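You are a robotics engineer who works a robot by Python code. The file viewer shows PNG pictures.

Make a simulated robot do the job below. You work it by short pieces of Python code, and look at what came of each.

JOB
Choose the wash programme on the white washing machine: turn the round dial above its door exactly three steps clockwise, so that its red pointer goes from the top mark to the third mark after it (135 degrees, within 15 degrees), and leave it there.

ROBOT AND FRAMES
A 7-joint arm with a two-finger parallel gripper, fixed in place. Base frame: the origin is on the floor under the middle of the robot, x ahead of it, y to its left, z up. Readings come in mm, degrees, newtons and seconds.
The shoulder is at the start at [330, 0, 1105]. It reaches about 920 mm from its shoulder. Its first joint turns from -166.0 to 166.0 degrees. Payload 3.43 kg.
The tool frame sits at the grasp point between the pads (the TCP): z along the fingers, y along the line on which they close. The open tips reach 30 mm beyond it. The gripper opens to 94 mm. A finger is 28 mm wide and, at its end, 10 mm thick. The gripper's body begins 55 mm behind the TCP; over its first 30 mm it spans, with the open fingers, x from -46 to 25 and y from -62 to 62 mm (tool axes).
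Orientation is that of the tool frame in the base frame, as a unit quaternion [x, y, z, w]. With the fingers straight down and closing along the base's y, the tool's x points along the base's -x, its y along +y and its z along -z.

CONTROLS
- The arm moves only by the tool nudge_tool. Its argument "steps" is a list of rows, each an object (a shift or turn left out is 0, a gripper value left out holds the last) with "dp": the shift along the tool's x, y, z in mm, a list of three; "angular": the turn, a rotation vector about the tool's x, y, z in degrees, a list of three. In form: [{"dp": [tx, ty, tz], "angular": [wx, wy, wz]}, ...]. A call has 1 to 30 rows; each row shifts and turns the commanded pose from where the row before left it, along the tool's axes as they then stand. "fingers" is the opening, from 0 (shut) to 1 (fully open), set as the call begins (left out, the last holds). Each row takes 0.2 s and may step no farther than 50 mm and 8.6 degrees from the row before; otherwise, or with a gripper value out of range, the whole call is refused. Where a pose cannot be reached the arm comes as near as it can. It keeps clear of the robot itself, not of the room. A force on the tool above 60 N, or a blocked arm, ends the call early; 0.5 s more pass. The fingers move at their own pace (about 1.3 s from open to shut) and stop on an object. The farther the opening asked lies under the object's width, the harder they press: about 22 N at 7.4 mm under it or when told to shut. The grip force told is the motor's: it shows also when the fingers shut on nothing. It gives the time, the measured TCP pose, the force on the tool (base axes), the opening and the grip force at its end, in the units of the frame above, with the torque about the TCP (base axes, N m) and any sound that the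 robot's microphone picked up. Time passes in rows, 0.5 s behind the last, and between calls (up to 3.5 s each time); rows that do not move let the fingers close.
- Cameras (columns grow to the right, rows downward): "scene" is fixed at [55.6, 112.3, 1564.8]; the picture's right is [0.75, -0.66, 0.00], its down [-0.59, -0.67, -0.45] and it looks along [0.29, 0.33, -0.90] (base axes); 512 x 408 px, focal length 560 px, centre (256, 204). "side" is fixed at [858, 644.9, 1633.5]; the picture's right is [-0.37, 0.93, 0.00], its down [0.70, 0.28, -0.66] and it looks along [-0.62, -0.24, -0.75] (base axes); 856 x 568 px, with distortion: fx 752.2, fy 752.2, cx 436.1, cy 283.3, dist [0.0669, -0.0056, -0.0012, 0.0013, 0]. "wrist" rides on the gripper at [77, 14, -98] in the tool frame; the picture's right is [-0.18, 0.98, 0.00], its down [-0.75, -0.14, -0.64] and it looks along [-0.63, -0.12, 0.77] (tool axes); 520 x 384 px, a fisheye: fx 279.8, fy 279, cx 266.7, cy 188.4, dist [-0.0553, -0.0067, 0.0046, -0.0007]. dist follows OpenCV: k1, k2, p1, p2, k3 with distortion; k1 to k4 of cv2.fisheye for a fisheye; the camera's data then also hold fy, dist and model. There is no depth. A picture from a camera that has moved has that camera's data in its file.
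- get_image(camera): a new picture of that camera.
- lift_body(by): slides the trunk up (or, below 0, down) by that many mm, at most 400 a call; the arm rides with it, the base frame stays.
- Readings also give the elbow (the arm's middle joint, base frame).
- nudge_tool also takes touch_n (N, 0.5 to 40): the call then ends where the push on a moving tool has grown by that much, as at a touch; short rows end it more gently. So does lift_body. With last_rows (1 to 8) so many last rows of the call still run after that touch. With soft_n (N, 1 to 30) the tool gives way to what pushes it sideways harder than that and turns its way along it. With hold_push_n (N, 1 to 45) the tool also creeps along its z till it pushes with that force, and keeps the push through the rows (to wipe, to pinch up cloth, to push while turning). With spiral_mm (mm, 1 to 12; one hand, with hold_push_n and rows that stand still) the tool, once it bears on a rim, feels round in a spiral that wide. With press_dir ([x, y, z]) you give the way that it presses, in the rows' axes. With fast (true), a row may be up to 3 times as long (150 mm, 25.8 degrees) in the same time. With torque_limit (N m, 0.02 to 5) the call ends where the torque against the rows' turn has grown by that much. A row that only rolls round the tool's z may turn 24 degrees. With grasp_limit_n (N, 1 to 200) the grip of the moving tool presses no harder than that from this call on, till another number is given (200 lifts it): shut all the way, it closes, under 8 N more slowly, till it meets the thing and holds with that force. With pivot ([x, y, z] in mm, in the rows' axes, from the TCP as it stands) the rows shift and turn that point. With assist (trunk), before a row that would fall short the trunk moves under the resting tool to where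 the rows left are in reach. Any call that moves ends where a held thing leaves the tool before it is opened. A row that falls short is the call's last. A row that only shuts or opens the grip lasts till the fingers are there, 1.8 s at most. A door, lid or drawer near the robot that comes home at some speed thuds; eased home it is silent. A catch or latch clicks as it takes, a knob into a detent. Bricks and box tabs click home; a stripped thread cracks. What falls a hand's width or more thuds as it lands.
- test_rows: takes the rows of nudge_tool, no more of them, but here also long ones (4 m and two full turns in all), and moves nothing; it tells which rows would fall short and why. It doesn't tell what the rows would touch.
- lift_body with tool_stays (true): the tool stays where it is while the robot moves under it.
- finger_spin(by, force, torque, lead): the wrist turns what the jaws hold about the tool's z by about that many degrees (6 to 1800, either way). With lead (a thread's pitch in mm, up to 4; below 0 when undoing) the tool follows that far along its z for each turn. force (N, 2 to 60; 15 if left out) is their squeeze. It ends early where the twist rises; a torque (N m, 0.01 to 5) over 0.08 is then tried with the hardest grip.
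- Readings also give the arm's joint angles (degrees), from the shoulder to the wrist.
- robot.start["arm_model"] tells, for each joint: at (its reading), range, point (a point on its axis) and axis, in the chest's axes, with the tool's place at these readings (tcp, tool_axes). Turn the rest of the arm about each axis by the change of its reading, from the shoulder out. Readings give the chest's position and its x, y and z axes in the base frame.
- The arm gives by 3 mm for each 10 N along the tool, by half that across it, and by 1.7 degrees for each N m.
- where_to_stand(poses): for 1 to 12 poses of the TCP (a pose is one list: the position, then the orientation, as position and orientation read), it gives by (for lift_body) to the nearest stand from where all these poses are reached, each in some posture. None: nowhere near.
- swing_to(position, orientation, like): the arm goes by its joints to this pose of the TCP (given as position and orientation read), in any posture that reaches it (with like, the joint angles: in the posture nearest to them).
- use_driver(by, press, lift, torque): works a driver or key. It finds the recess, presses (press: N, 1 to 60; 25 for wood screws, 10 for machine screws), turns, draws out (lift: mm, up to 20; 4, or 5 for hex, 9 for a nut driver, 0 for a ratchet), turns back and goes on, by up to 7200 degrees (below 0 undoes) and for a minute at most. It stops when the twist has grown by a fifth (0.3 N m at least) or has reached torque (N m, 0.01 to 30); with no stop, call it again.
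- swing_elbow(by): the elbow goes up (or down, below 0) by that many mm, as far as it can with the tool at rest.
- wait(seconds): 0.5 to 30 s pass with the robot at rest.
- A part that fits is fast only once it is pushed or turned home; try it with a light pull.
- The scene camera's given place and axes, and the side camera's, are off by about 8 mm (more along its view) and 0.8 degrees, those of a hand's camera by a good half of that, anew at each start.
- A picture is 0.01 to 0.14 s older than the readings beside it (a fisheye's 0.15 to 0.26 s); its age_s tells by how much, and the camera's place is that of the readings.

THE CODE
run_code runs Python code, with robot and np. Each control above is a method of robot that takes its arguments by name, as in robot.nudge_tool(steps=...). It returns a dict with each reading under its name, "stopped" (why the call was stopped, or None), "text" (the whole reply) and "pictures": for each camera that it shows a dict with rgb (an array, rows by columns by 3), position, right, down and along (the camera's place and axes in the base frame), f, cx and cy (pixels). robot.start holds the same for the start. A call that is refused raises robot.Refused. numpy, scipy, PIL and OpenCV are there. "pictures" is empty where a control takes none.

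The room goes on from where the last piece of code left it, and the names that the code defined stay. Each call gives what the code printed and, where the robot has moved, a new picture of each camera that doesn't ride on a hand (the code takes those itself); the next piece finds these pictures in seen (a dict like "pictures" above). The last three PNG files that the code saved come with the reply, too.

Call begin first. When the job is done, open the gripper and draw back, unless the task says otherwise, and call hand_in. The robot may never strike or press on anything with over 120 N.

Request:
begin()

```text
The code runs in /workdir/runs/start0.
time: 0.0
position: [-29.3, 496.6, 915.0]
orientation: [0.0, 1.0, 0.0, 0.0]
contact_force: [0.1, 0.7, 1.0]
ft_torque: [0.01, -0.01, 0.0]
grip_width: 94.0
gripper_force: 0.0
joint angles: [-152.2, 70.2, 46.0, 62.7, -48.4, -115.2, 107.3]
elbow: [28.6, 188.7, 1003.5]
trunk travel left (down, up): [-300.0, 310.0]
chest position: [329.7, 0.1, 1104.6]
chest axes: [[1.0, -0.0004, 0.0], [0.0004, 1.0, -0.0001], [0.0, 0.0001, 1.0]]
at 0 s; pictures: scene, side
```

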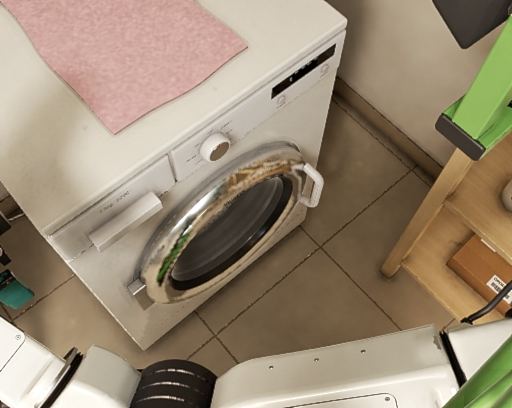

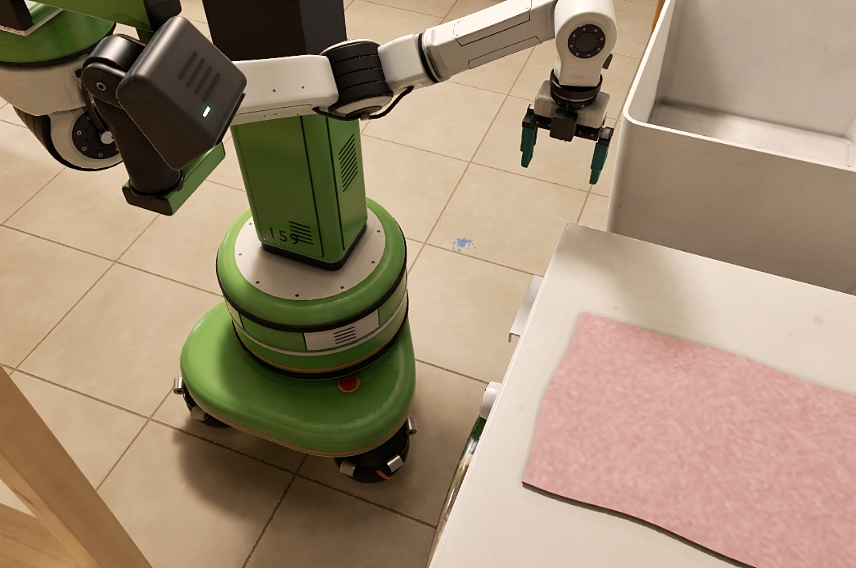

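```python
from PIL import Image
import cv2
s=robot.start
for k,v in s.items():
    if k!='pictures': print(k, v)
for c,p in s['pictures'].items():
    print(c,{k:v for k,v in p.items() if k!='rgb'})
r=robot.get_image(camera='wrist')
print(r.keys()); print(r['text'])
p=r['pictures']['wrist']
print({k:v for k,v in p.items() if k!='rgb'})
Image.fromarray(p['rgb']).resize((1040,768),Image.LANCZOS).save('w.png')
Image.fromarray(s['pictures']['scene']['rgb'][90:210,150:300]).resize((900,720),Image.LANCZOS).save('a.png')
Image.fromarray(s['pictures']['side']['rgb'][340:460,420:570]).resize((900,720),Image.LANCZOS).save('b.png')
```

```text
stopped None
text time: 0.0
position: [-29.3, 496.6, 915.0]
orientation: [0.0, 1.0, 0.0, 0.0]
contact_force: [0.1, 0.7, 1.0]
ft_torque: [0.01, -0.01, 0.0]
grip_width: 94.0
gripper_force: 0.0
joint angles: [-152.2, 70.2, 46.0, 62.7, -48.4, -115.2, 107.3]
elbow: [28.6, 188.7, 1003.5]
trunk travel left (down, up): [-300.0, 310.0]
chest position: [329.7, 0.1, 1104.6]
chest axes: [[1.0, -0.0004, 0.0], [0.0004, 1.0, -0.0001], [0.0, 0.0001, 1.0]]
time 0.0
position [-29.3, 496.6, 915.0]
orientation [0.0, 1.0, 0.0, 0.0]
contact_force [0.1, 0.7, 1.0]
ft_torque [0.01, -0.01, 0.0]
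grip_width 94.0
gripper_force 0.0
joint angles [-152.2, 70.2, 46.0, 62.7, -48.4, -115.2, 107.3]
elbow [28.6, 188.7, 1003.5]
trunk travel left (down, up) [-300.0, 310.0]
chest position [329.7, 0.1, 1104.6]
chest axes [[1.0, -0.0004, 0.0], [0.0004, 1.0, -0.0001], [0.0, 0.0001, 1.0]]
arm_model {'at': [-152.21, 70.2, 45.99, 62.68, -48.39, -115.16, 107.3], 'range': [[-164.0, 164.0], [-66.0, 124.0], [-147.0, 147.0], [2.0, 147.0], [-164.0, 164.0], [-115.0, 115.0], [-172.0, 172.0]], 'point': [[0.0, -0.2, 100.2], [0.0, -0.2, 0.2], [-92.6, 48.7, -37.5], [-304.0, 190.6, -100.9], [-362.3, 283.3, -78.7], [-360.8, 495.9, 16.5], [-360.8, 495.9, -53.5]], 'axis': [[0.0, 0.0001, -1.0], [0.4662, 0.8847, 0.0001], [-0.8323, 0.4387, -0.3387], [0.5395, 0.5011, -0.6766], [-0.2691, 0.8641, 0.4254], [0.9548, 0.2973, 0.0001], [0.0, 0.0002, -1.0]], 'slides': [False, False, False, False, False, False, False], 'tcp': [-360.8, 495.9, -188.5], 'tool_axes': [[-1.0, 0.0, 0.0], [0.0, 1.0, 0.0002], [0.0, 0.0002, -1.0]]}
scene {'position': array([  55.6,  112.3, 1564.8]), 'right': array([ 0.7488, -0.6628,  0.    ]), 'down': array([-0.5936, -0.6705, -0.445 ]), 'along': array([ 0.295 ,  0.3332, -0.8955]), 'f': 560.5, 'cx': 256.0, 'cy': 204.0, 'age_s': 0.044}
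wrist {'position': array([-108.3,  510.7, 1013.6]), 'right': array([ 0.183 ,  0.9831, -0.0018]), 'down': array([ 0.7542, -0.1392,  0.6418]), 'along': array([ 0.6307, -0.1187, -0.7668]), 'f': 279.8, 'cx': 266.7, 'cy': 188.4, 'fy': 279.0, 'dist': array([-0.0553, -0.0067,  0.0046, -0.0007]), 'model': 'fisheye', 'age_s': 0.189}
side {'position': array([ 858. ,  644.9, 1633.5]), 'right': array([-0.369 ,  0.9294,  0.    ]), 'down': array([ 0.6951,  0.276 , -0.6638]), 'along': array([-0.6169, -0.2449, -0.7479]), 'f': 752.2, 'cx': 436.1, 'cy': 283.3, 'fy': 752.2, 'dist': array([ 0.0669, -0.0056, -0.0012,  0.0013,  0.    ]), 'model': 'radial', 'age_s': 0.016}
dict_keys(['stopped', 'text', 'taken', 'pictures'])
taken
{'position': array([-108.3,  510.7, 1013.6]), 'right': array([ 0.183 ,  0.9831, -0.0018]), 'down': array([ 0.7542, -0.1392,  0.6418]), 'along': array([ 0.6307, -0.1187, -0.7668]), 'f': 279.8, 'cx': 266.7, 'cy': 188.4, 'fy': 279.0, 'dist': array([-0.0553, -0.0067,  0.0046, -0.0007]), 'model': 'fisheye', 'age_s': 0.189}
at 0 s; pictures: w.png, a.png, b.png
```

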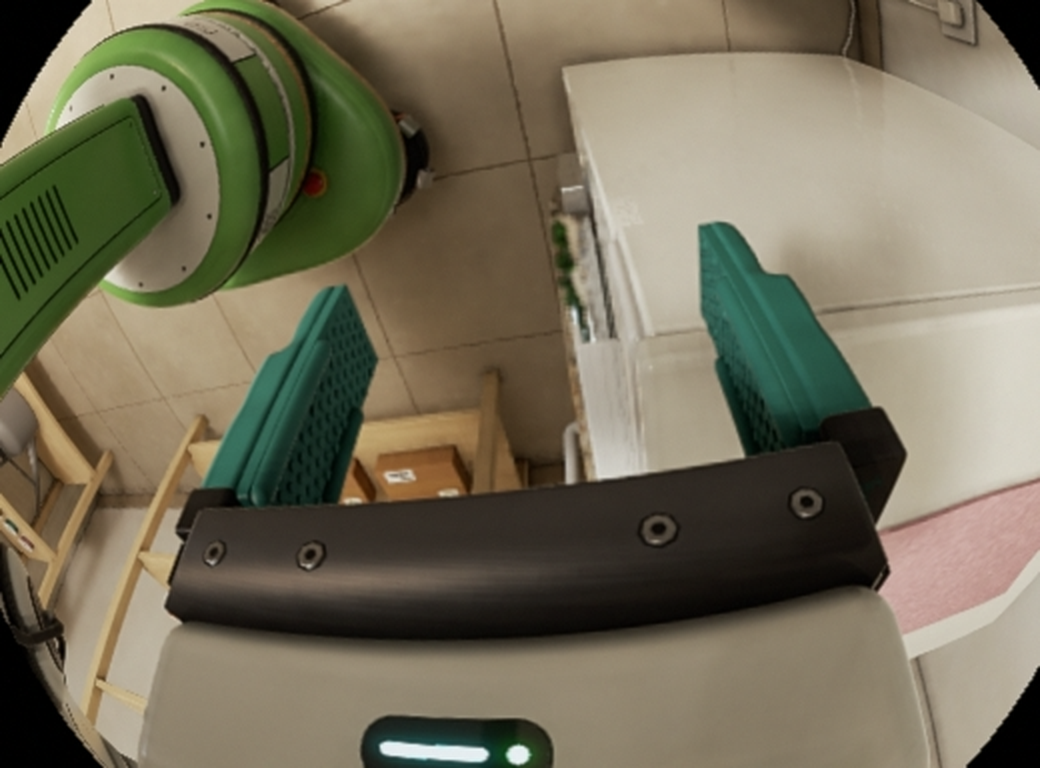

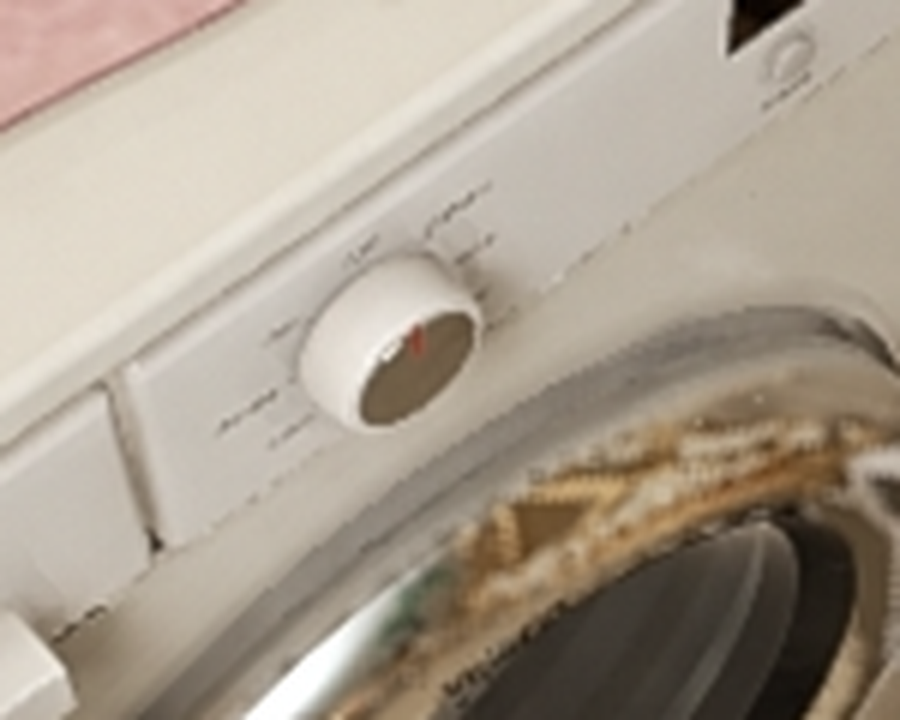

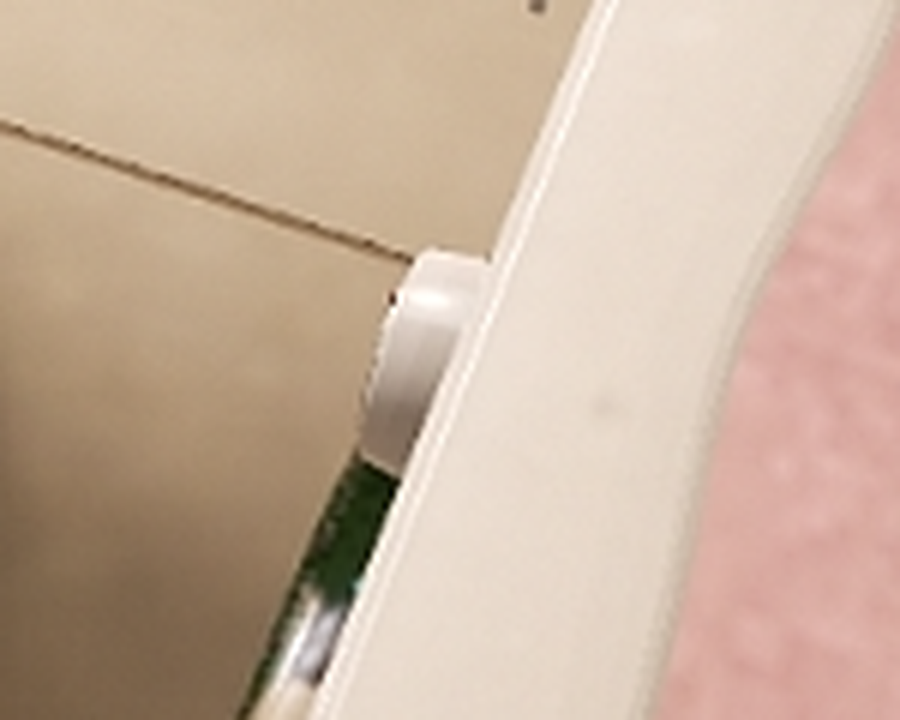

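```python
from scipy.spatial.transform import Rotation as R
np.set_printoptions(precision=2,suppress=True)
def ray(p,u,v):
    f=p['f'];fy=p.get('fy',f)
    K=np.array([[f,0,p['cx']],[0,fy,p['cy']],[0,0,1.]])
    pt=np.array([[[u,v]]],float)
    m=p.get('model')
    if m=='fisheye': x,y=cv2.fisheye.undistortPoints(pt,K,np.array(p['dist']))[0,0]
    elif m: x,y=cv2.undistortPoints(pt,K,np.array(p['dist']))[0,0]
    else: x,y=(u-p['cx'])/f,(v-p['cy'])/fy
    d=x*np.array(p['right'])+y*np.array(p['down'])+np.array(p['along'])
    return np.array(p['position']),d/np.linalg.norm(d)
def proj(p,X):
    X=np.atleast_2d(X).astype(float)-p['position']
    C=np.stack([X@p['right'],X@p['down'],X@p['along']],1)
    f=p['f'];fy=p.get('fy',f)
    K=np.array([[f,0,p['cx']],[0,fy,p['cy']],[0,0,1.]])
    m=p.get('model')
    if m=='fisheye': return cv2.fisheye.projectPoints(C[None],np.zeros(3),np.zeros(3),K,np.array(p['dist']))[0][0]
    return cv2.projectPoints(C,np.zeros(3),np.zeros(3),K,np.array(p['dist']) if m else None)[0][:,0]
def tri(rs):
    A=np.zeros((3,3));b=np.zeros(3)
    for o,d in rs:
        M=np.eye(3)-np.outer(d,d);A+=M;b+=M@o
    X=np.linalg.solve(A,b)
    return X,[round(float(np.linalg.norm(np.cross(X-o,d))),1) for o,d in rs]
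def onz(p,u,v,z):
    o,d=ray(p,u,v);return o+d*(z-o[2])/d[2]
P=s['pictures'];sc=P['scene'];sd=P['side']
print('dial',tri([ray(sc,219.2,151),ray(sd,483.5,400)]))
print('corner',tri([ray(sc,46,233),ray(sd,568,223)]))
print('cloth',tri([ray(sc,115,133),ray(sd,580,313)]),tri([ray(sc,247,46),ray(sd,523,483)]))
for z in (850,):
    print(onz(sc,46,233,z),onz(sc,346,21,z),onz(sd,568,223,z),onz(sd,433,565,z))
Image.fromarray(sc['rgb']).resize((1280,1020),Image.LANCZOS).save('a.png')
```

```text
dial (array([330.11, 506.11, 794.3 ]), [3.9, 3.9])
corner (array([ 43.11, 529.17, 864.9 ]), [0.2, 0.2])
cloth (array([206.91, 591.33, 872.95]), [3.1, 3.1]) (array([463.13, 592.15, 869.08]), [1.6, 1.6])
[ 42.94 537.85 850.  ] [635.9  536.95 850.  ] [ 27.12 527.05 850.  ] [576.75 529.65 850.  ]
at 0 s; pictures: a.png
```

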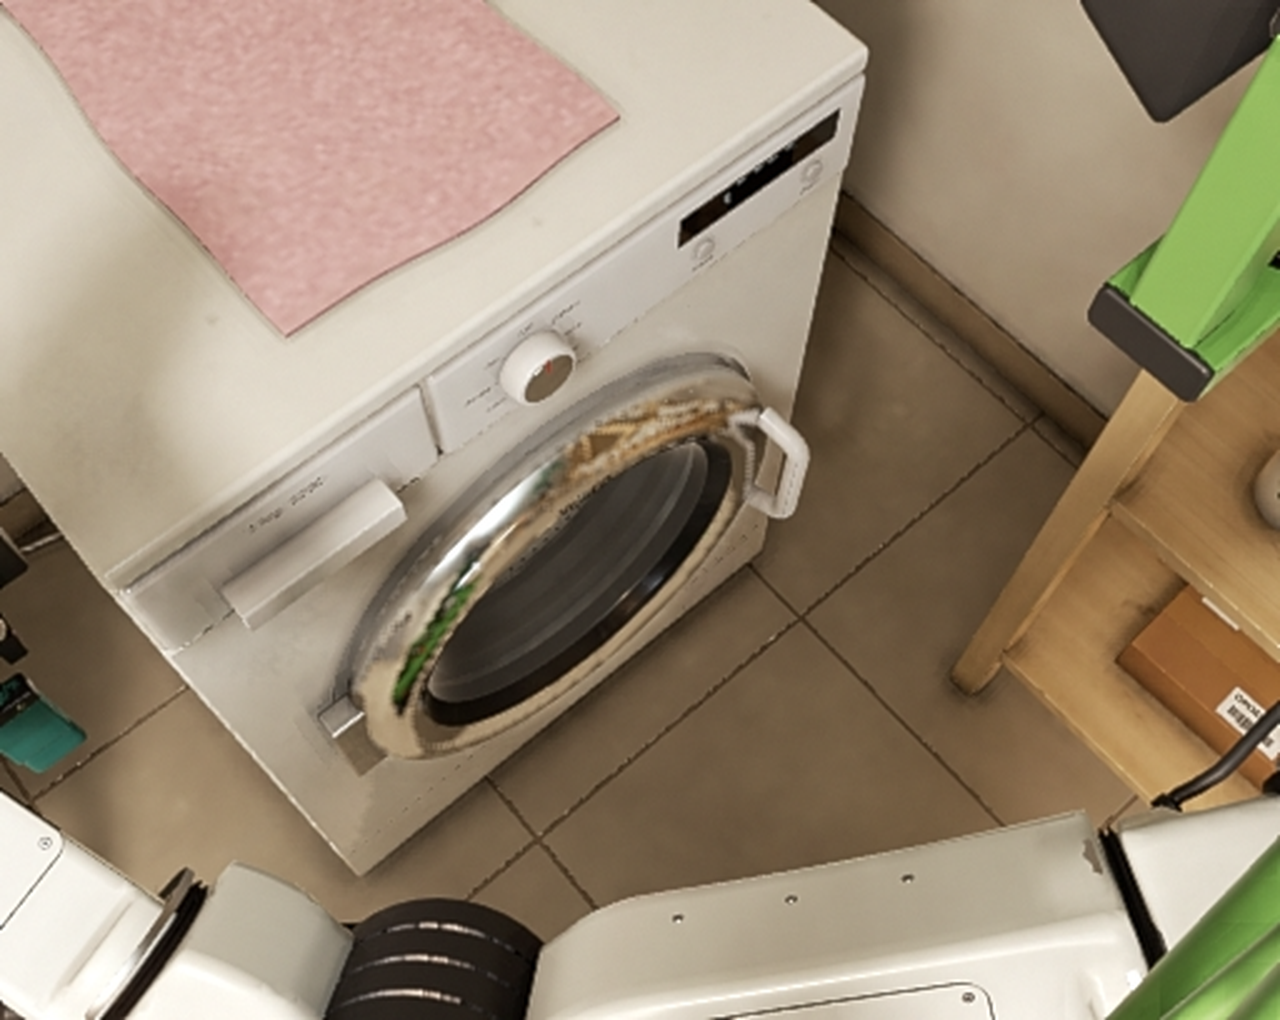

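```python
am=s['arm_model']
from scipy.optimize import least_squares
def fk(q,chest=np.array([329.7,0.1,1104.6])):
    T=np.eye(4);pts=[]
    for i in range(7):
        pts.append((T@np.r_[am['point'][i],1])[:3]+chest)
        a=np.array(am['axis'][i]);a=a/np.linalg.norm(a);p=np.array(am['point'][i])
        Rm=R.from_rotvec(a*np.radians(q[i]-am['at'][i])).as_matrix()
        M=np.eye(4);M[:3,:3]=Rm;M[:3,3]=p-Rm@p
        T=T@M
    tcp=(T@np.r_[am['tcp'],1])[:3]+chest
    Ro=T[:3,:3]@np.array(am['tool_axes']).T
    return tcp,Ro,np.array(pts)
def Rt(roll,pitch=0):
    B=np.array([[0,0,1.],[1,0,0],[0,1,0]]).T
    return R.from_euler('x',-pitch,degrees=True)*R.from_matrix(B)*R.from_euler('z',roll,degrees=True)
rg=np.array(am['range'])
def ik(pos,Ro,q0,chest=np.array([329.7,0.1,1104.6]),w=0.002):
    def f(q):
        t,r,_=fk(q,chest)
        return np.r_[t-pos,np.degrees((R.from_matrix(r)*Ro.inv()).as_rotvec())*3,w*(q-q0)]
    o=least_squares(f,np.clip(q0,rg[:,0]+1,rg[:,1]-1),bounds=(rg[:,0],rg[:,1]))
    return o.x,np.linalg.norm(o.fun[:6])
q0=np.array(am['at'])
print(fk(q0)[2])
rng=np.random.default_rng(0)
for y in (420,515):
    print('y',y)
    for k in range(14):
        qs=q0 if k==0 else rng.uniform(rg[:,0],rg[:,1])
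        q,e=ik(np.array([330,y,794]),Rt(0),qs)
        if e<1: print(q.round(0),'elbow',fk(q)[2][3].round(0))
poses=[[330,y,794]+list(Rt(a).as_quat()) for y in (420,515) for a in (-70,0,70,135)]
print(robot.where_to_stand(poses=poses)['text'])
```

```text
[[ 329.7   -0.1 1204.8]
 [ 329.7   -0.1 1104.8]
 [ 237.1   48.8 1067.1]
 [  25.7  190.7 1003.7]
 [ -32.6  283.4 1025.9]
 [ -31.1  496.  1121.1]
 [ -31.1  496.  1051.1]]
y 420
[-151.   74.  137.  137.   47.  -91.   74.] elbow [ 39. 194. 974.]
[-13. -44. -47. 137.  47. -47. 106.] elbow [ 91. -29. 820.]
[ 151.   34.  147.  117. -104.   32.  -94.] elbow [163. -70. 778.]
[-66. -26. -27. 128.  -3. -15. 172.] elbow [ 262. -113.  756.]
[ -33.  -32.  -32.  117. -104.   29.  -93.] elbow [175. -76. 774.]
[-164.   62.  145.  118. -116.   74. -116.] elbow [ 36. 107. 901.]
[  -6.  -46.  -38.  117. -108.   51. -104.] elbow [ 83.  -2. 825.]
[  -6.   54. -142.  117.  -68.  -63.  -70.] elbow [610.  54. 865.]
[ 19. -66. -46. 137.  50. -79.  82.] elbow [ 27. 130. 930.]
[164.  42. 133. 137.  46. -45. 108.] elbow [ 99. -37. 814.]
[-107.  -25.   22.  125. -164.   12.   -6.] elbow [ 380. -114.  753.]
y 515
[-152.   68.  123.  124.   41.  -73.   78.] elbow [ 49. 187. 946.]
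[164.  22. 114. 120.  20. -26. 141.] elbow [200.  -1. 755.]
[164. -54.  64. 124. 138.  58.  87.] elbow [598. 112. 872.]
[ 27. -66. -58. 124.  41. -71.  80.] elbow [ 48. 177. 936.]
[-109.   -9.   10.  107.  -47.  -13. -132.] elbow [342. -16. 732.]
[  7. -43. -67. 124.  40. -47. 104.] elbow [ 93.  66. 825.]
[   1.  -33.  -58.  105. -113.   36.  -96.] elbow [145.  36. 783.]
[151. -66.  44. 106. -54. -71. -57.] elbow [604. 182. 929.]
[143.  13. 125. 116.  -3. -18. 172.] elbow [259. -15. 739.]
[161.  20. 115. 120.  17. -24. 146.] elbow [210.  -5. 752.]
by: 0.0
at 0 s; pictures: scene, side
```

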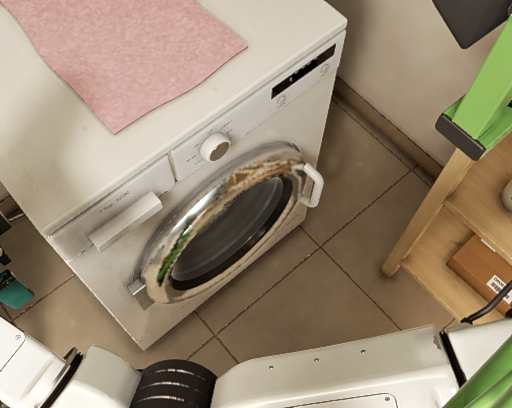

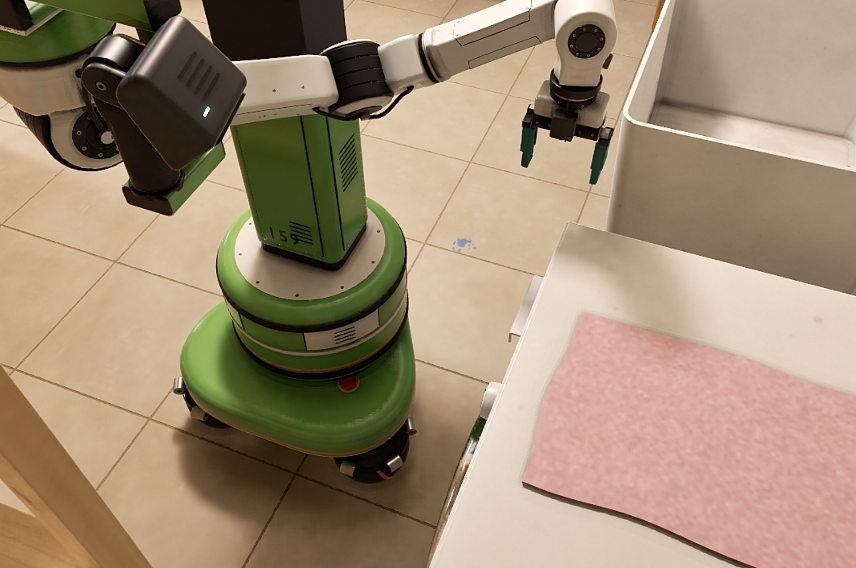

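```python
last=s
def pose(r=None):
    r=r or last
    return np.array(r['position'],float),R.from_quat(r['orientation'])
def rows_to(p0,R0,p1,R1,ds=30,da=6):
    p1=np.array(p1,float)
    rv=(R0.inv()*R1).as_rotvec()
    n=int(max(1,np.ceil(np.linalg.norm(p1-p0)/ds),np.ceil(np.degrees(np.linalg.norm(rv))/da)))
    rows=[];Rc=R0
    for i in range(n):
        rows.append({'dp':[float(x) for x in Rc.inv().apply((p1-p0)/n)],'angular':[float(x) for x in np.degrees(rv/n)]})
        Rc=Rc*R.from_rotvec(rv/n)
    return rows
def go(p1,R1,ds=30,da=6,**k):
    global last
    p0,R0=pose()
    last=robot.nudge_tool(steps=rows_to(p0,R0,p1,R1,ds,da),**k)
    print(last['text']);return last
p0,R0=pose()
W1=np.array([60,400,930.]);W2=np.array([330,400,794.])
print(np.degrees((R0.inv()*Rt(0)).magnitude()))
rows=rows_to(p0,R0,W1,R0,50,8)+rows_to(W1,R0,W2,Rt(0),50,8)
print(len(rows));print(robot.test_rows(steps=rows)['text'])
q=q0.copy();pc,Rc=p0,R0
for rw in rows:
    pc=pc+Rc.apply(rw['dp']);Rc=Rc*R.from_rotvec(rw['angular'],degrees=True)
    q,e=ik(pc,Rc,q,w=0.02);pts=fk(q)[2]
    print(pc.round(0),q.round(0),round(e,1),pts[3].round(0),pts[5].round(0))
```

```text
119.99999999999999
18
would fall short: row 2, 3, 4, 5, 6, 7, 8, 9, 10, 11, 12, 13, 14, 15, 16 (row 2: the arm would meet the robot's body; short by 22.0 mm and 0.0 degrees; another posture of the arm reaches the last pose; with assist the robot looks for a place from which the rows are in reach)
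[  0. 464. 920.] [-159.   71.   56.   75.  -60. -115.   97.] 0.0 [   7.  157. 1003.] [   0.  464. 1125.]
[ 30. 432. 925.] [-164.   72.   62.   85.  -67. -115.   89.] 1.7 [  -5.  130. 1005.] [  30.  435. 1130.]
[ 60. 400. 930.] [-164.   76.   68.   89.  -74. -115.   81.] 25.4 [ -10.  133. 1027.] [  68.  436. 1135.]
[ 78. 400. 921.] [-164.   72.   66.   97.  -68. -115.   81.] 26.6 [  -5.  132. 1005.] [ 104.  419. 1126.]
[ 96. 400. 912.] [-164.   68.   65.  105.  -61. -115.   83.] 27.1 [  2. 129. 983.] [ 138.  401. 1115.]
[114. 400. 903.] [-164.   65.   65.  112.  -54. -115.   85.] 27.1 [ 10. 127. 960.] [ 170.  381. 1101.]
[132. 400. 894.] [-164.   60.   65.  119.  -46. -115.   89.] 27.1 [ 23. 123. 933.] [ 198.  361. 1085.]
[150. 400. 885.] [-164.   31.   48.  134.  -21. -115.  121.] 16.2 [136.  85. 798.] [ 204.  300. 1045.]
[168. 400. 876.] [-164.   27.   51.  138.  -15. -115.  127.] 0.5 [157.  80. 784.] [ 233.  289. 1035.]
[186. 400. 867.] [-164.   14.   50.  143.   -6. -107.  141.] 0.0 [226.  59. 752.] [ 254.  272. 1011.]
[204. 400. 857.] [-164.    0.   47.  146.   -2.  -95.  156.] 0.0 [310.  34. 734.] [272. 255. 986.]
[222. 400. 848.] [-160.  -12.   40.  146.   -3.  -80.  169.] 0.0 [383.   6. 736.] [287. 240. 959.]
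[240. 400. 839.] [-138.  -16.   20.  145.   -6.  -68.  172.] 0.0 [387. -34. 738.] [300. 227. 931.]
[258. 400. 830.] [-116.  -19.    3.  143.   -8.  -56.  172.] 0.0 [367. -73. 741.] [310. 216. 903.]
[276. 400. 821.] [-99. -22.  -9. 140.  -8. -44. 172.] 0.0 [ 341. -103.  747.] [318. 207. 875.]
[294. 400. 812.] [-87. -25. -16. 137.  -8. -33. 172.] 0.0 [ 314. -122.  753.] [324. 200. 847.]
[312. 400. 803.] [-77. -27. -21. 134.  -6. -23. 172.] 0.0 [ 287. -132.  759.] [328. 196. 820.]
[330. 400. 794.] [-69. -29. -24. 130.  -3. -13. 172.] 0.0 [ 263. -134.  763.] [330. 195. 794.]
at 0 s; pictures: scene, side
```

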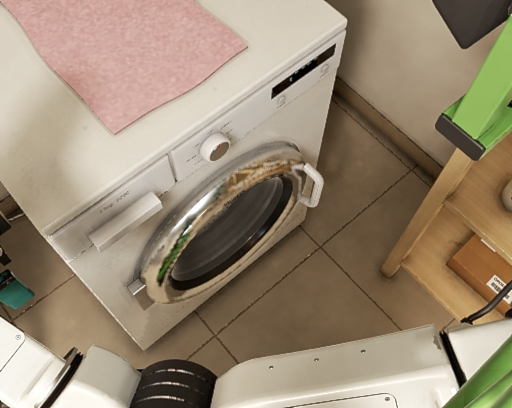

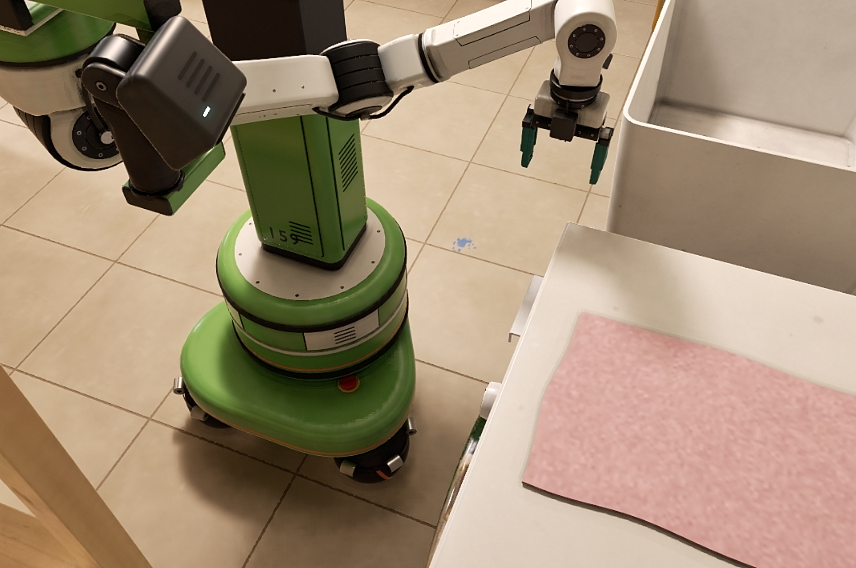

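```python
def path_rows(ps,Rs):
    rows=[]
    for i in range(len(ps)-1):
        rows.append({'dp':[float(x) for x in Rs[i].inv().apply(ps[i+1]-ps[i])],'angular':[float(x) for x in np.degrees((Rs[i].inv()*Rs[i+1]).as_rotvec())]})
    return rows
for tz in (794,700):
    qg,e=ik(np.array([330,420,tz]),Rt(0),np.array([-145,70,130,130,45,-85,74.]),w=0.02)
    print(tz,qg.round(0),e)
    ps=[];Rs=[]
    for t in np.linspace(0,1,25):
        q=q0+(qg-q0)*t;a,b,c=fk(q);ps.append(a);Rs.append(R.from_matrix(b))
        if round(t*24)%3==0: print(a.round(0),b[:,2],c[3].round(0),c[5].round(0))
    print(robot.test_rows(steps=path_rows(ps,Rs))['text'])
```

```text
794 [-152.   73.  137.  137.   48.  -89.   75.] 0.0014572811866247388
[-31. 496. 916.] [ 0.  0. -1.] [  26.  191. 1004.] [ -31.  496. 1121.]
[-29. 509. 893.] [-0.36 -0.03 -0.93] [  29.  194. 1000.] [  44.  516. 1084.]
[-18. 525. 879.] [-0.65  0.03 -0.76] [ 32. 197. 996.] [ 115.  519. 1035.]
[  8. 541. 869.] [-0.82  0.19 -0.54] [ 35. 198. 991.] [176. 503. 979.]
[ 53. 552. 857.] [-0.86  0.41 -0.32] [ 37. 198. 986.] [228. 469. 923.]
[114. 550. 841.] [-0.75  0.64 -0.15] [ 38. 197. 981.] [269. 420. 872.]
[186. 529. 821.] [-0.55  0.83 -0.05] [ 39. 194. 976.] [299. 358. 831.]
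[261. 485. 803.] [-0.28  0.96 -0.01] [ 38. 191. 972.] [319. 288. 804.]
[330. 420. 794.] [-0.  1. -0.] [ 37. 186. 969.] [330. 215. 794.]
every row is in reach
700 [-149.   64.  144.  122.   56.  -88.   67.] 0.004435172325401077
[-31. 496. 916.] [ 0.  0. -1.] [  26.  191. 1004.] [ -31.  496. 1121.]
[-32. 505. 873.] [-0.35 -0.08 -0.93] [ 33. 196. 993.] [  41.  521. 1064.]
[-26. 517. 843.] [-0.65 -0.04 -0.76] [ 39. 199. 982.] [108. 526. 998.]
[ -5. 531. 820.] [-0.84  0.1  -0.53] [ 45. 200. 970.] [168. 511. 928.]
[ 35. 543. 798.] [-0.89  0.32 -0.31] [ 51. 200. 959.] [218. 477. 861.]
[ 95. 545. 773.] [-0.81  0.57 -0.14] [ 56. 198. 947.] [260. 427. 802.]
[170. 529. 746.] [-0.6   0.8  -0.04] [ 60. 195. 936.] [292. 365. 753.]
[251. 487. 719.] [-0.31  0.95  0.  ] [ 64. 190. 926.] [316. 292. 718.]
[330. 420. 700.] [-0.  1. -0.] [ 66. 185. 917.] [330. 215. 700.]
every row is in reach
at 0 s; pictures: scene, side
```

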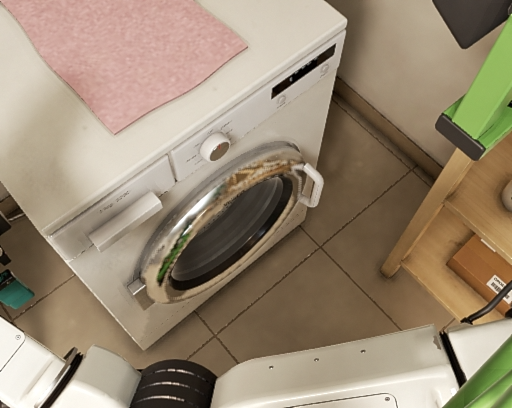

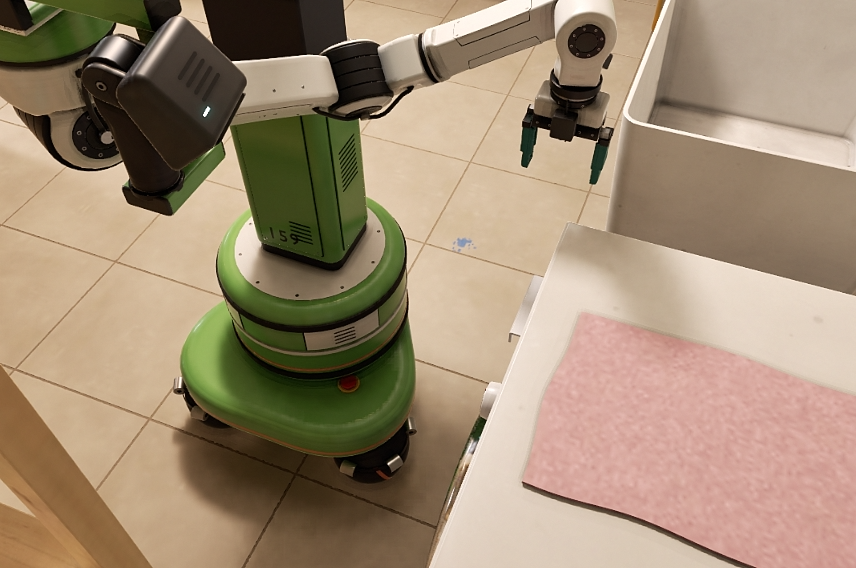

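```python
last=robot.lift_body(by=200);print(last['text'])
ch=np.array(last['chest position']);qc=np.array(last['joint angles'])
qg=np.array([-152,73,137,137,48,-89,75.])
qg,e=ik(np.array([330,420,794.]),Rt(0),qg,w=0.02)
ps=[];Rs=[]
for t in np.linspace(0,1,29):
    q=qc+(qg-qc)*t;a,b,c=fk(q,ch);ps.append(a);Rs.append(R.from_matrix(b))
rows=path_rows(ps,Rs)
print(max(np.linalg.norm(r['dp']) for r in rows),max(np.linalg.norm(r['angular']) for r in rows),min(p[2] for p in ps))
print(robot.test_rows(steps=rows)['text'])
```

```text
time: 3.1
position: [-30.4, 496.4, 1116.5]
orientation: [0.0, 1.0, 0.0, 0.0]
contact_force: [0.2, 1.1, 0.0]
ft_torque: [0.0, 0.04, -0.01]
grip_width: 94.0
gripper_force: 0.0
joint angles: [-152.1, 70.3, 45.7, 62.6, -48.2, -115.4, 107.4]
elbow: [23.6, 189.9, 1201.9]
trunk travel left (down, up): [-500.0, 110.0]
chest position: [329.7, 0.6, 1301.9]
chest axes: [[1.0, 0.0, 0.0], [0.0, 1.0, -0.0001], [0.0, 0.0001, 1.0]]
27.741938100001082 6.178446894867019 991.2999986394775
every row is in reach
at 3 s; pictures: scene, side
```

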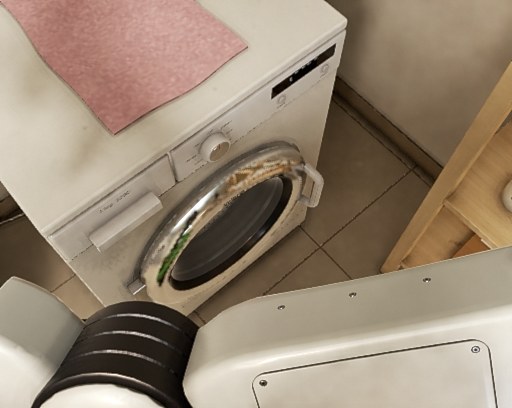

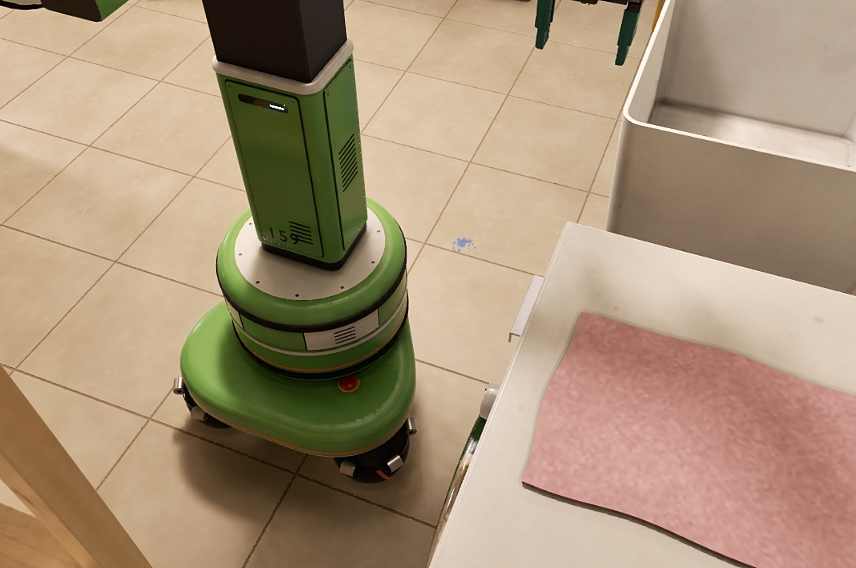

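```python
last=robot.nudge_tool(steps=rows);print(last['text'])
def wpic(name='w.png'):
    p=robot.get_image(camera='wrist')['pictures']['wrist']
    Image.fromarray(p['rgb']).resize((1040,768),Image.LANCZOS).save(name);return p
w0=wpic()
```

```text
time: 9.1
position: [328.3, 419.9, 993.5]
orientation: [-0.5, -0.499, -0.498, 0.503]
contact_force: [0.3, -0.5, -0.5]
ft_torque: [0.0, 0.0, 0.03]
grip_width: 94.0
gripper_force: 0.0
joint angles: [-152.3, 72.2, 137.1, 136.7, 48.2, -89.0, 75.4]
elbow: [36.7, 184.0, 1165.5]
joints allow a turn about the tool's z of: [110.0, -30.0]
trunk travel left (down, up): [-500.0, 110.0]
chest position: [330.5, 1.1, 1305.2]
chest axes: [[1.0, 0.0001, -0.0001], [-0.0001, 1.0, -0.0001], [0.0001, 0.0001, 1.0]]
at 9 s; pictures: scene, side, w.png
```

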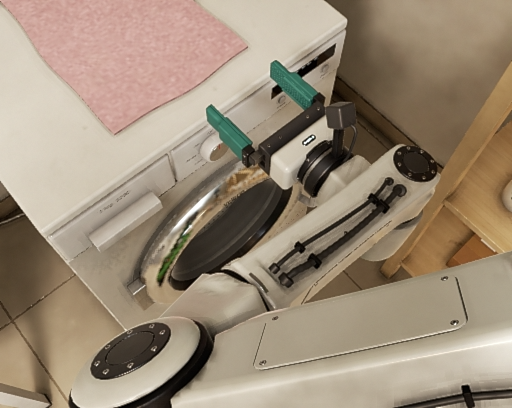

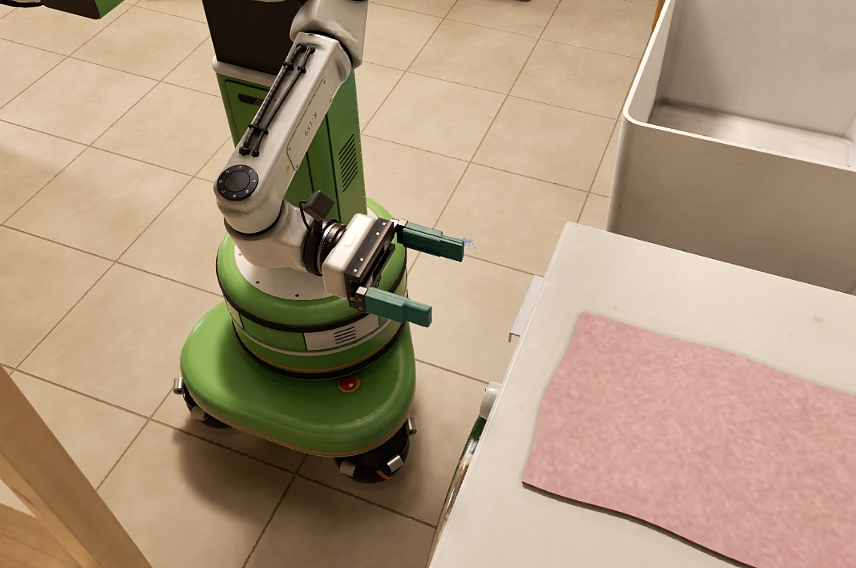

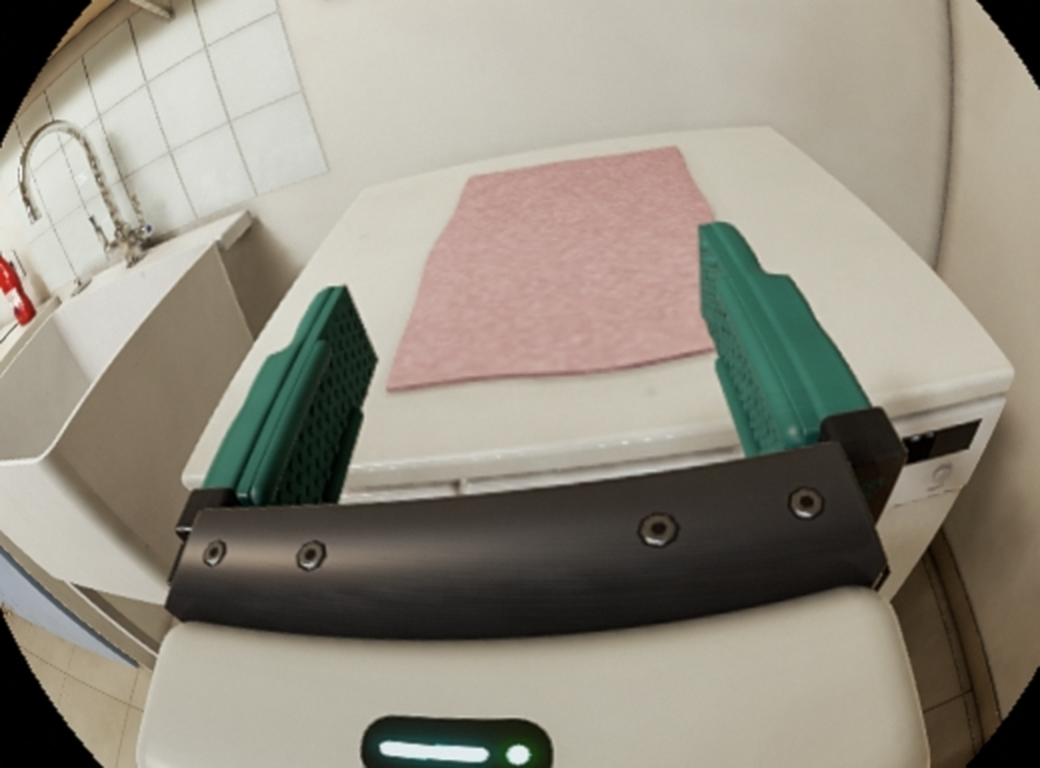

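```python
last=robot.lift_body(by=-120);print(last['position'],last['contact_force'],last['stopped'])
w1=wpic('w1.png')
last=robot.lift_body(by=-80);print(last['text'])
w2=wpic('w2.png')
```

```text
[328.9, 421.3, 871.9] [0.1, -0.1, -0.2] None
time: 12.9
position: [328.8, 421.1, 791.5]
orientation: [0.5, 0.501, 0.499, -0.499]
contact_force: [0.4, 0.3, -0.2]
ft_torque: [-0.03, 0.01, 0.0]
grip_width: 94.0
gripper_force: 0.0
joint angles: [-152.5, 72.2, 136.8, 136.6, 47.8, -88.6, 75.2]
elbow: [35.2, 180.2, 965.4]
trunk travel left (down, up): [-300.0, 310.0]
chest position: [329.7, -0.3, 1105.2]
chest axes: [[1.0, 0.0, 0.0], [0.0, 1.0, -0.0001], [0.0, 0.0001, 1.0]]
at 13 s; pictures: scene, side, w1.png, w2.png
```

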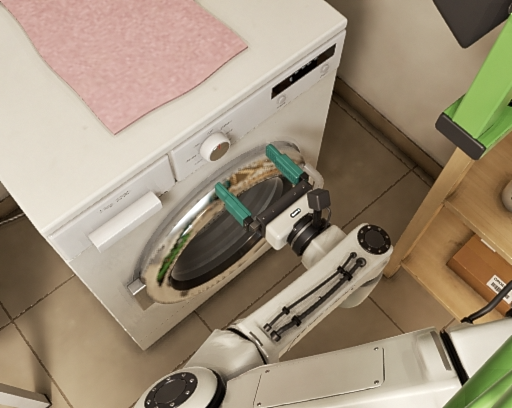

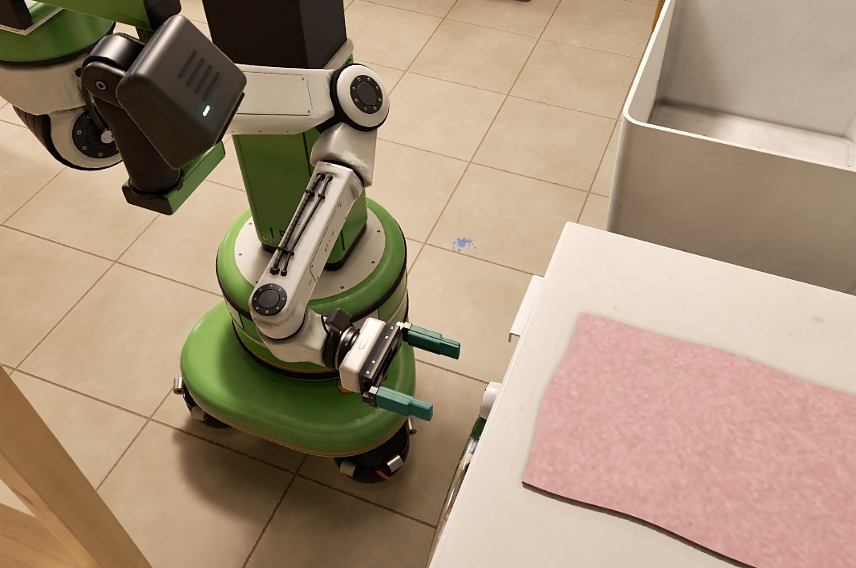

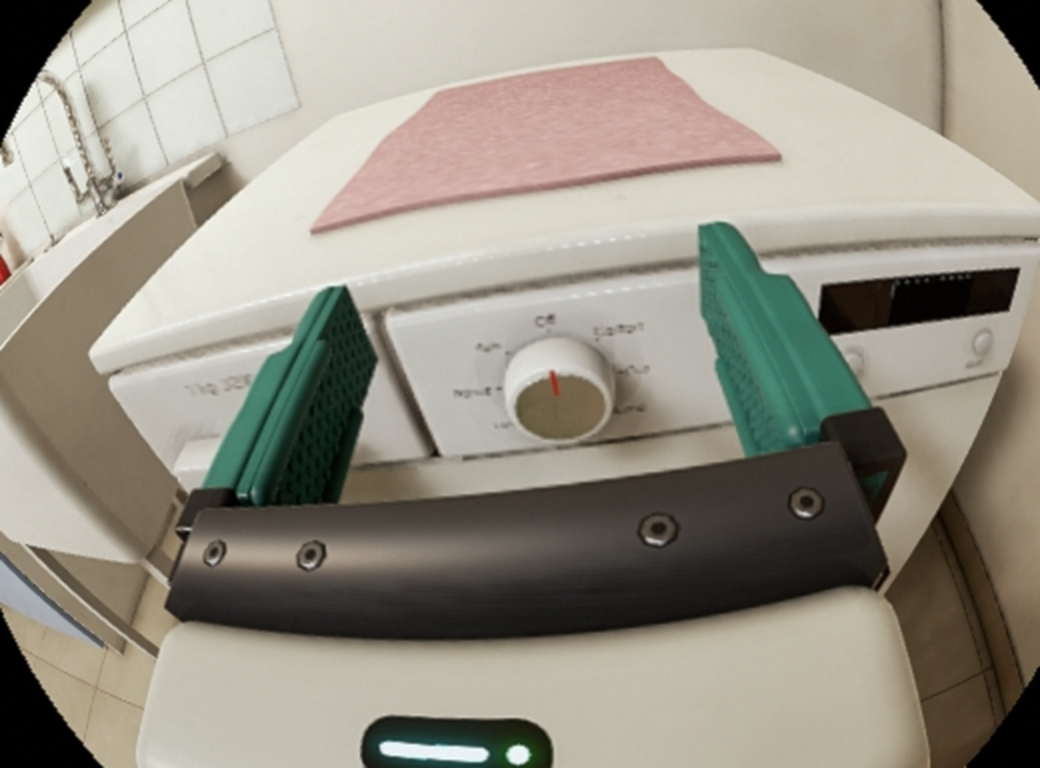

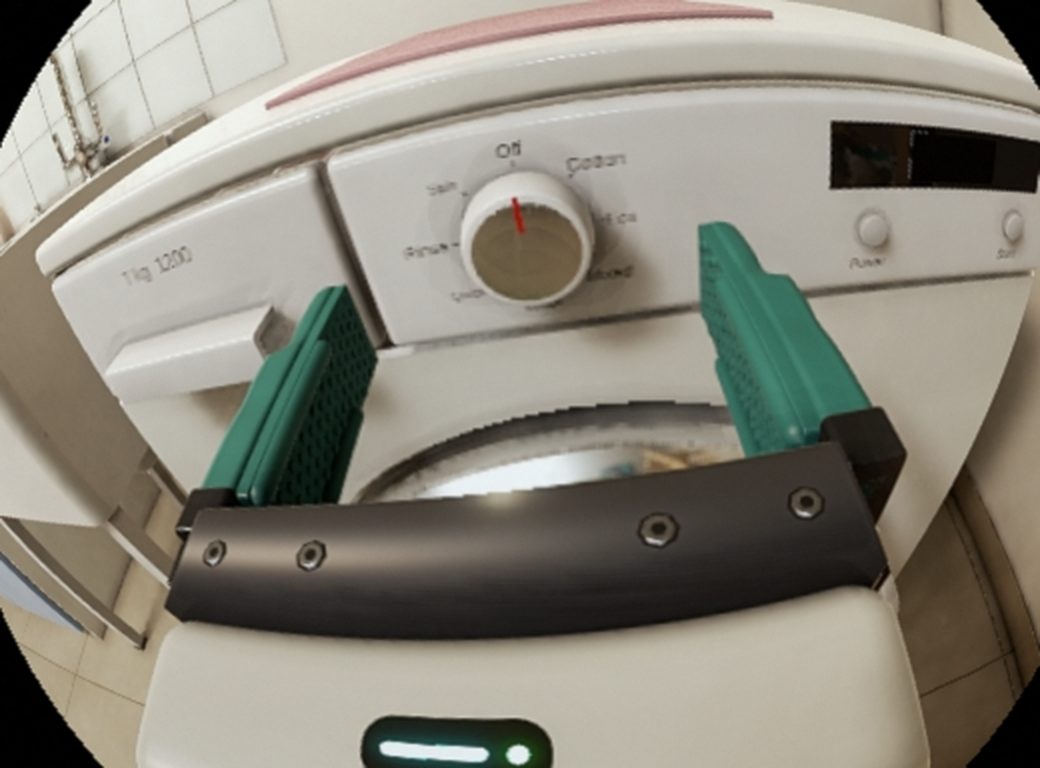

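```python
def h(u,v): return ((u+.5)/2-.5,(v+.5)/2-.5)
def t2(a,b): return tri([ray(w1,*h(*a)),ray(w2,*h(*b))])
print('ptr top',t2((553,371),(515,198)));print('ptr in',t2((556,395),(521,233)))
print('face',t2((559,406),(527,252)))
print('off',t2((545,321),(509,150)))
print('disp TL',t2((821,284),(831,122)),'BL',t2((822,333),(831,189)))
print('drawer gap',t2((436,457),(388,346)))
go([330,460,794],Rt(0))
w3=wpic('w3.png')
def crop(p,X,name,half=50,k=9):
    u,v=proj(p,X)[0];u0=int(u)-half;v0=max(0,int(v)-half)
    Image.fromarray(p['rgb'][v0:v0+2*half,u0:u0+2*half]).resize((2*half*k,2*half*k),Image.BICUBIC).save(name);print(name,u0,v0,k);return u0,v0
crop(w2,[330,506,794],'c2.png');crop(w3,[330,506,794],'c3.png')
```

```text
ptr top (array([323.01, 506.29, 798.09]), [0.2, 0.2])
ptr in (array([322.13, 507.12, 783.53]), [0.1, 0.1])
face (array([322.22, 510.41, 773.63]), [0.1, 0.1])
off (array([322.25, 526.22, 810.75]), [0.1, 0.1])
disp TL (array([454.54, 527.96, 810.28]), [0.6, 0.6]) BL (array([460.86, 534.91, 775.72]), [1.1, 1.1])
drawer gap (array([244.56, 531.5 , 726.67]), [0.2, 0.2])
time: 13.7
position: [329.9, 460.1, 794.5]
orientation: [-0.501, -0.497, -0.5, 0.502]
contact_force: [0.0, 0.2, -0.5]
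ft_torque: [-0.01, -0.01, -0.02]
grip_width: 94.0
gripper_force: 0.0
joint angles: [-149.8, 73.1, 132.1, 131.8, 43.8, -85.2, 73.7]
elbow: [46.8, 200.0, 970.0]
joints allow a turn about the tool's z of: [120.0, -20.0]
trunk travel left (down, up): [-300.0, 310.0]
chest position: [329.7, -0.3, 1105.2]
chest axes: [[1.0, 0.0, 0.0], [0.0, 1.0, -0.0001], [0.0, 0.0001, 1.0]]
c2.png 218 52 9
c3.png 217 82 9
at 14 s; pictures: scene, side, w3.png, c2.png, c3.png
```

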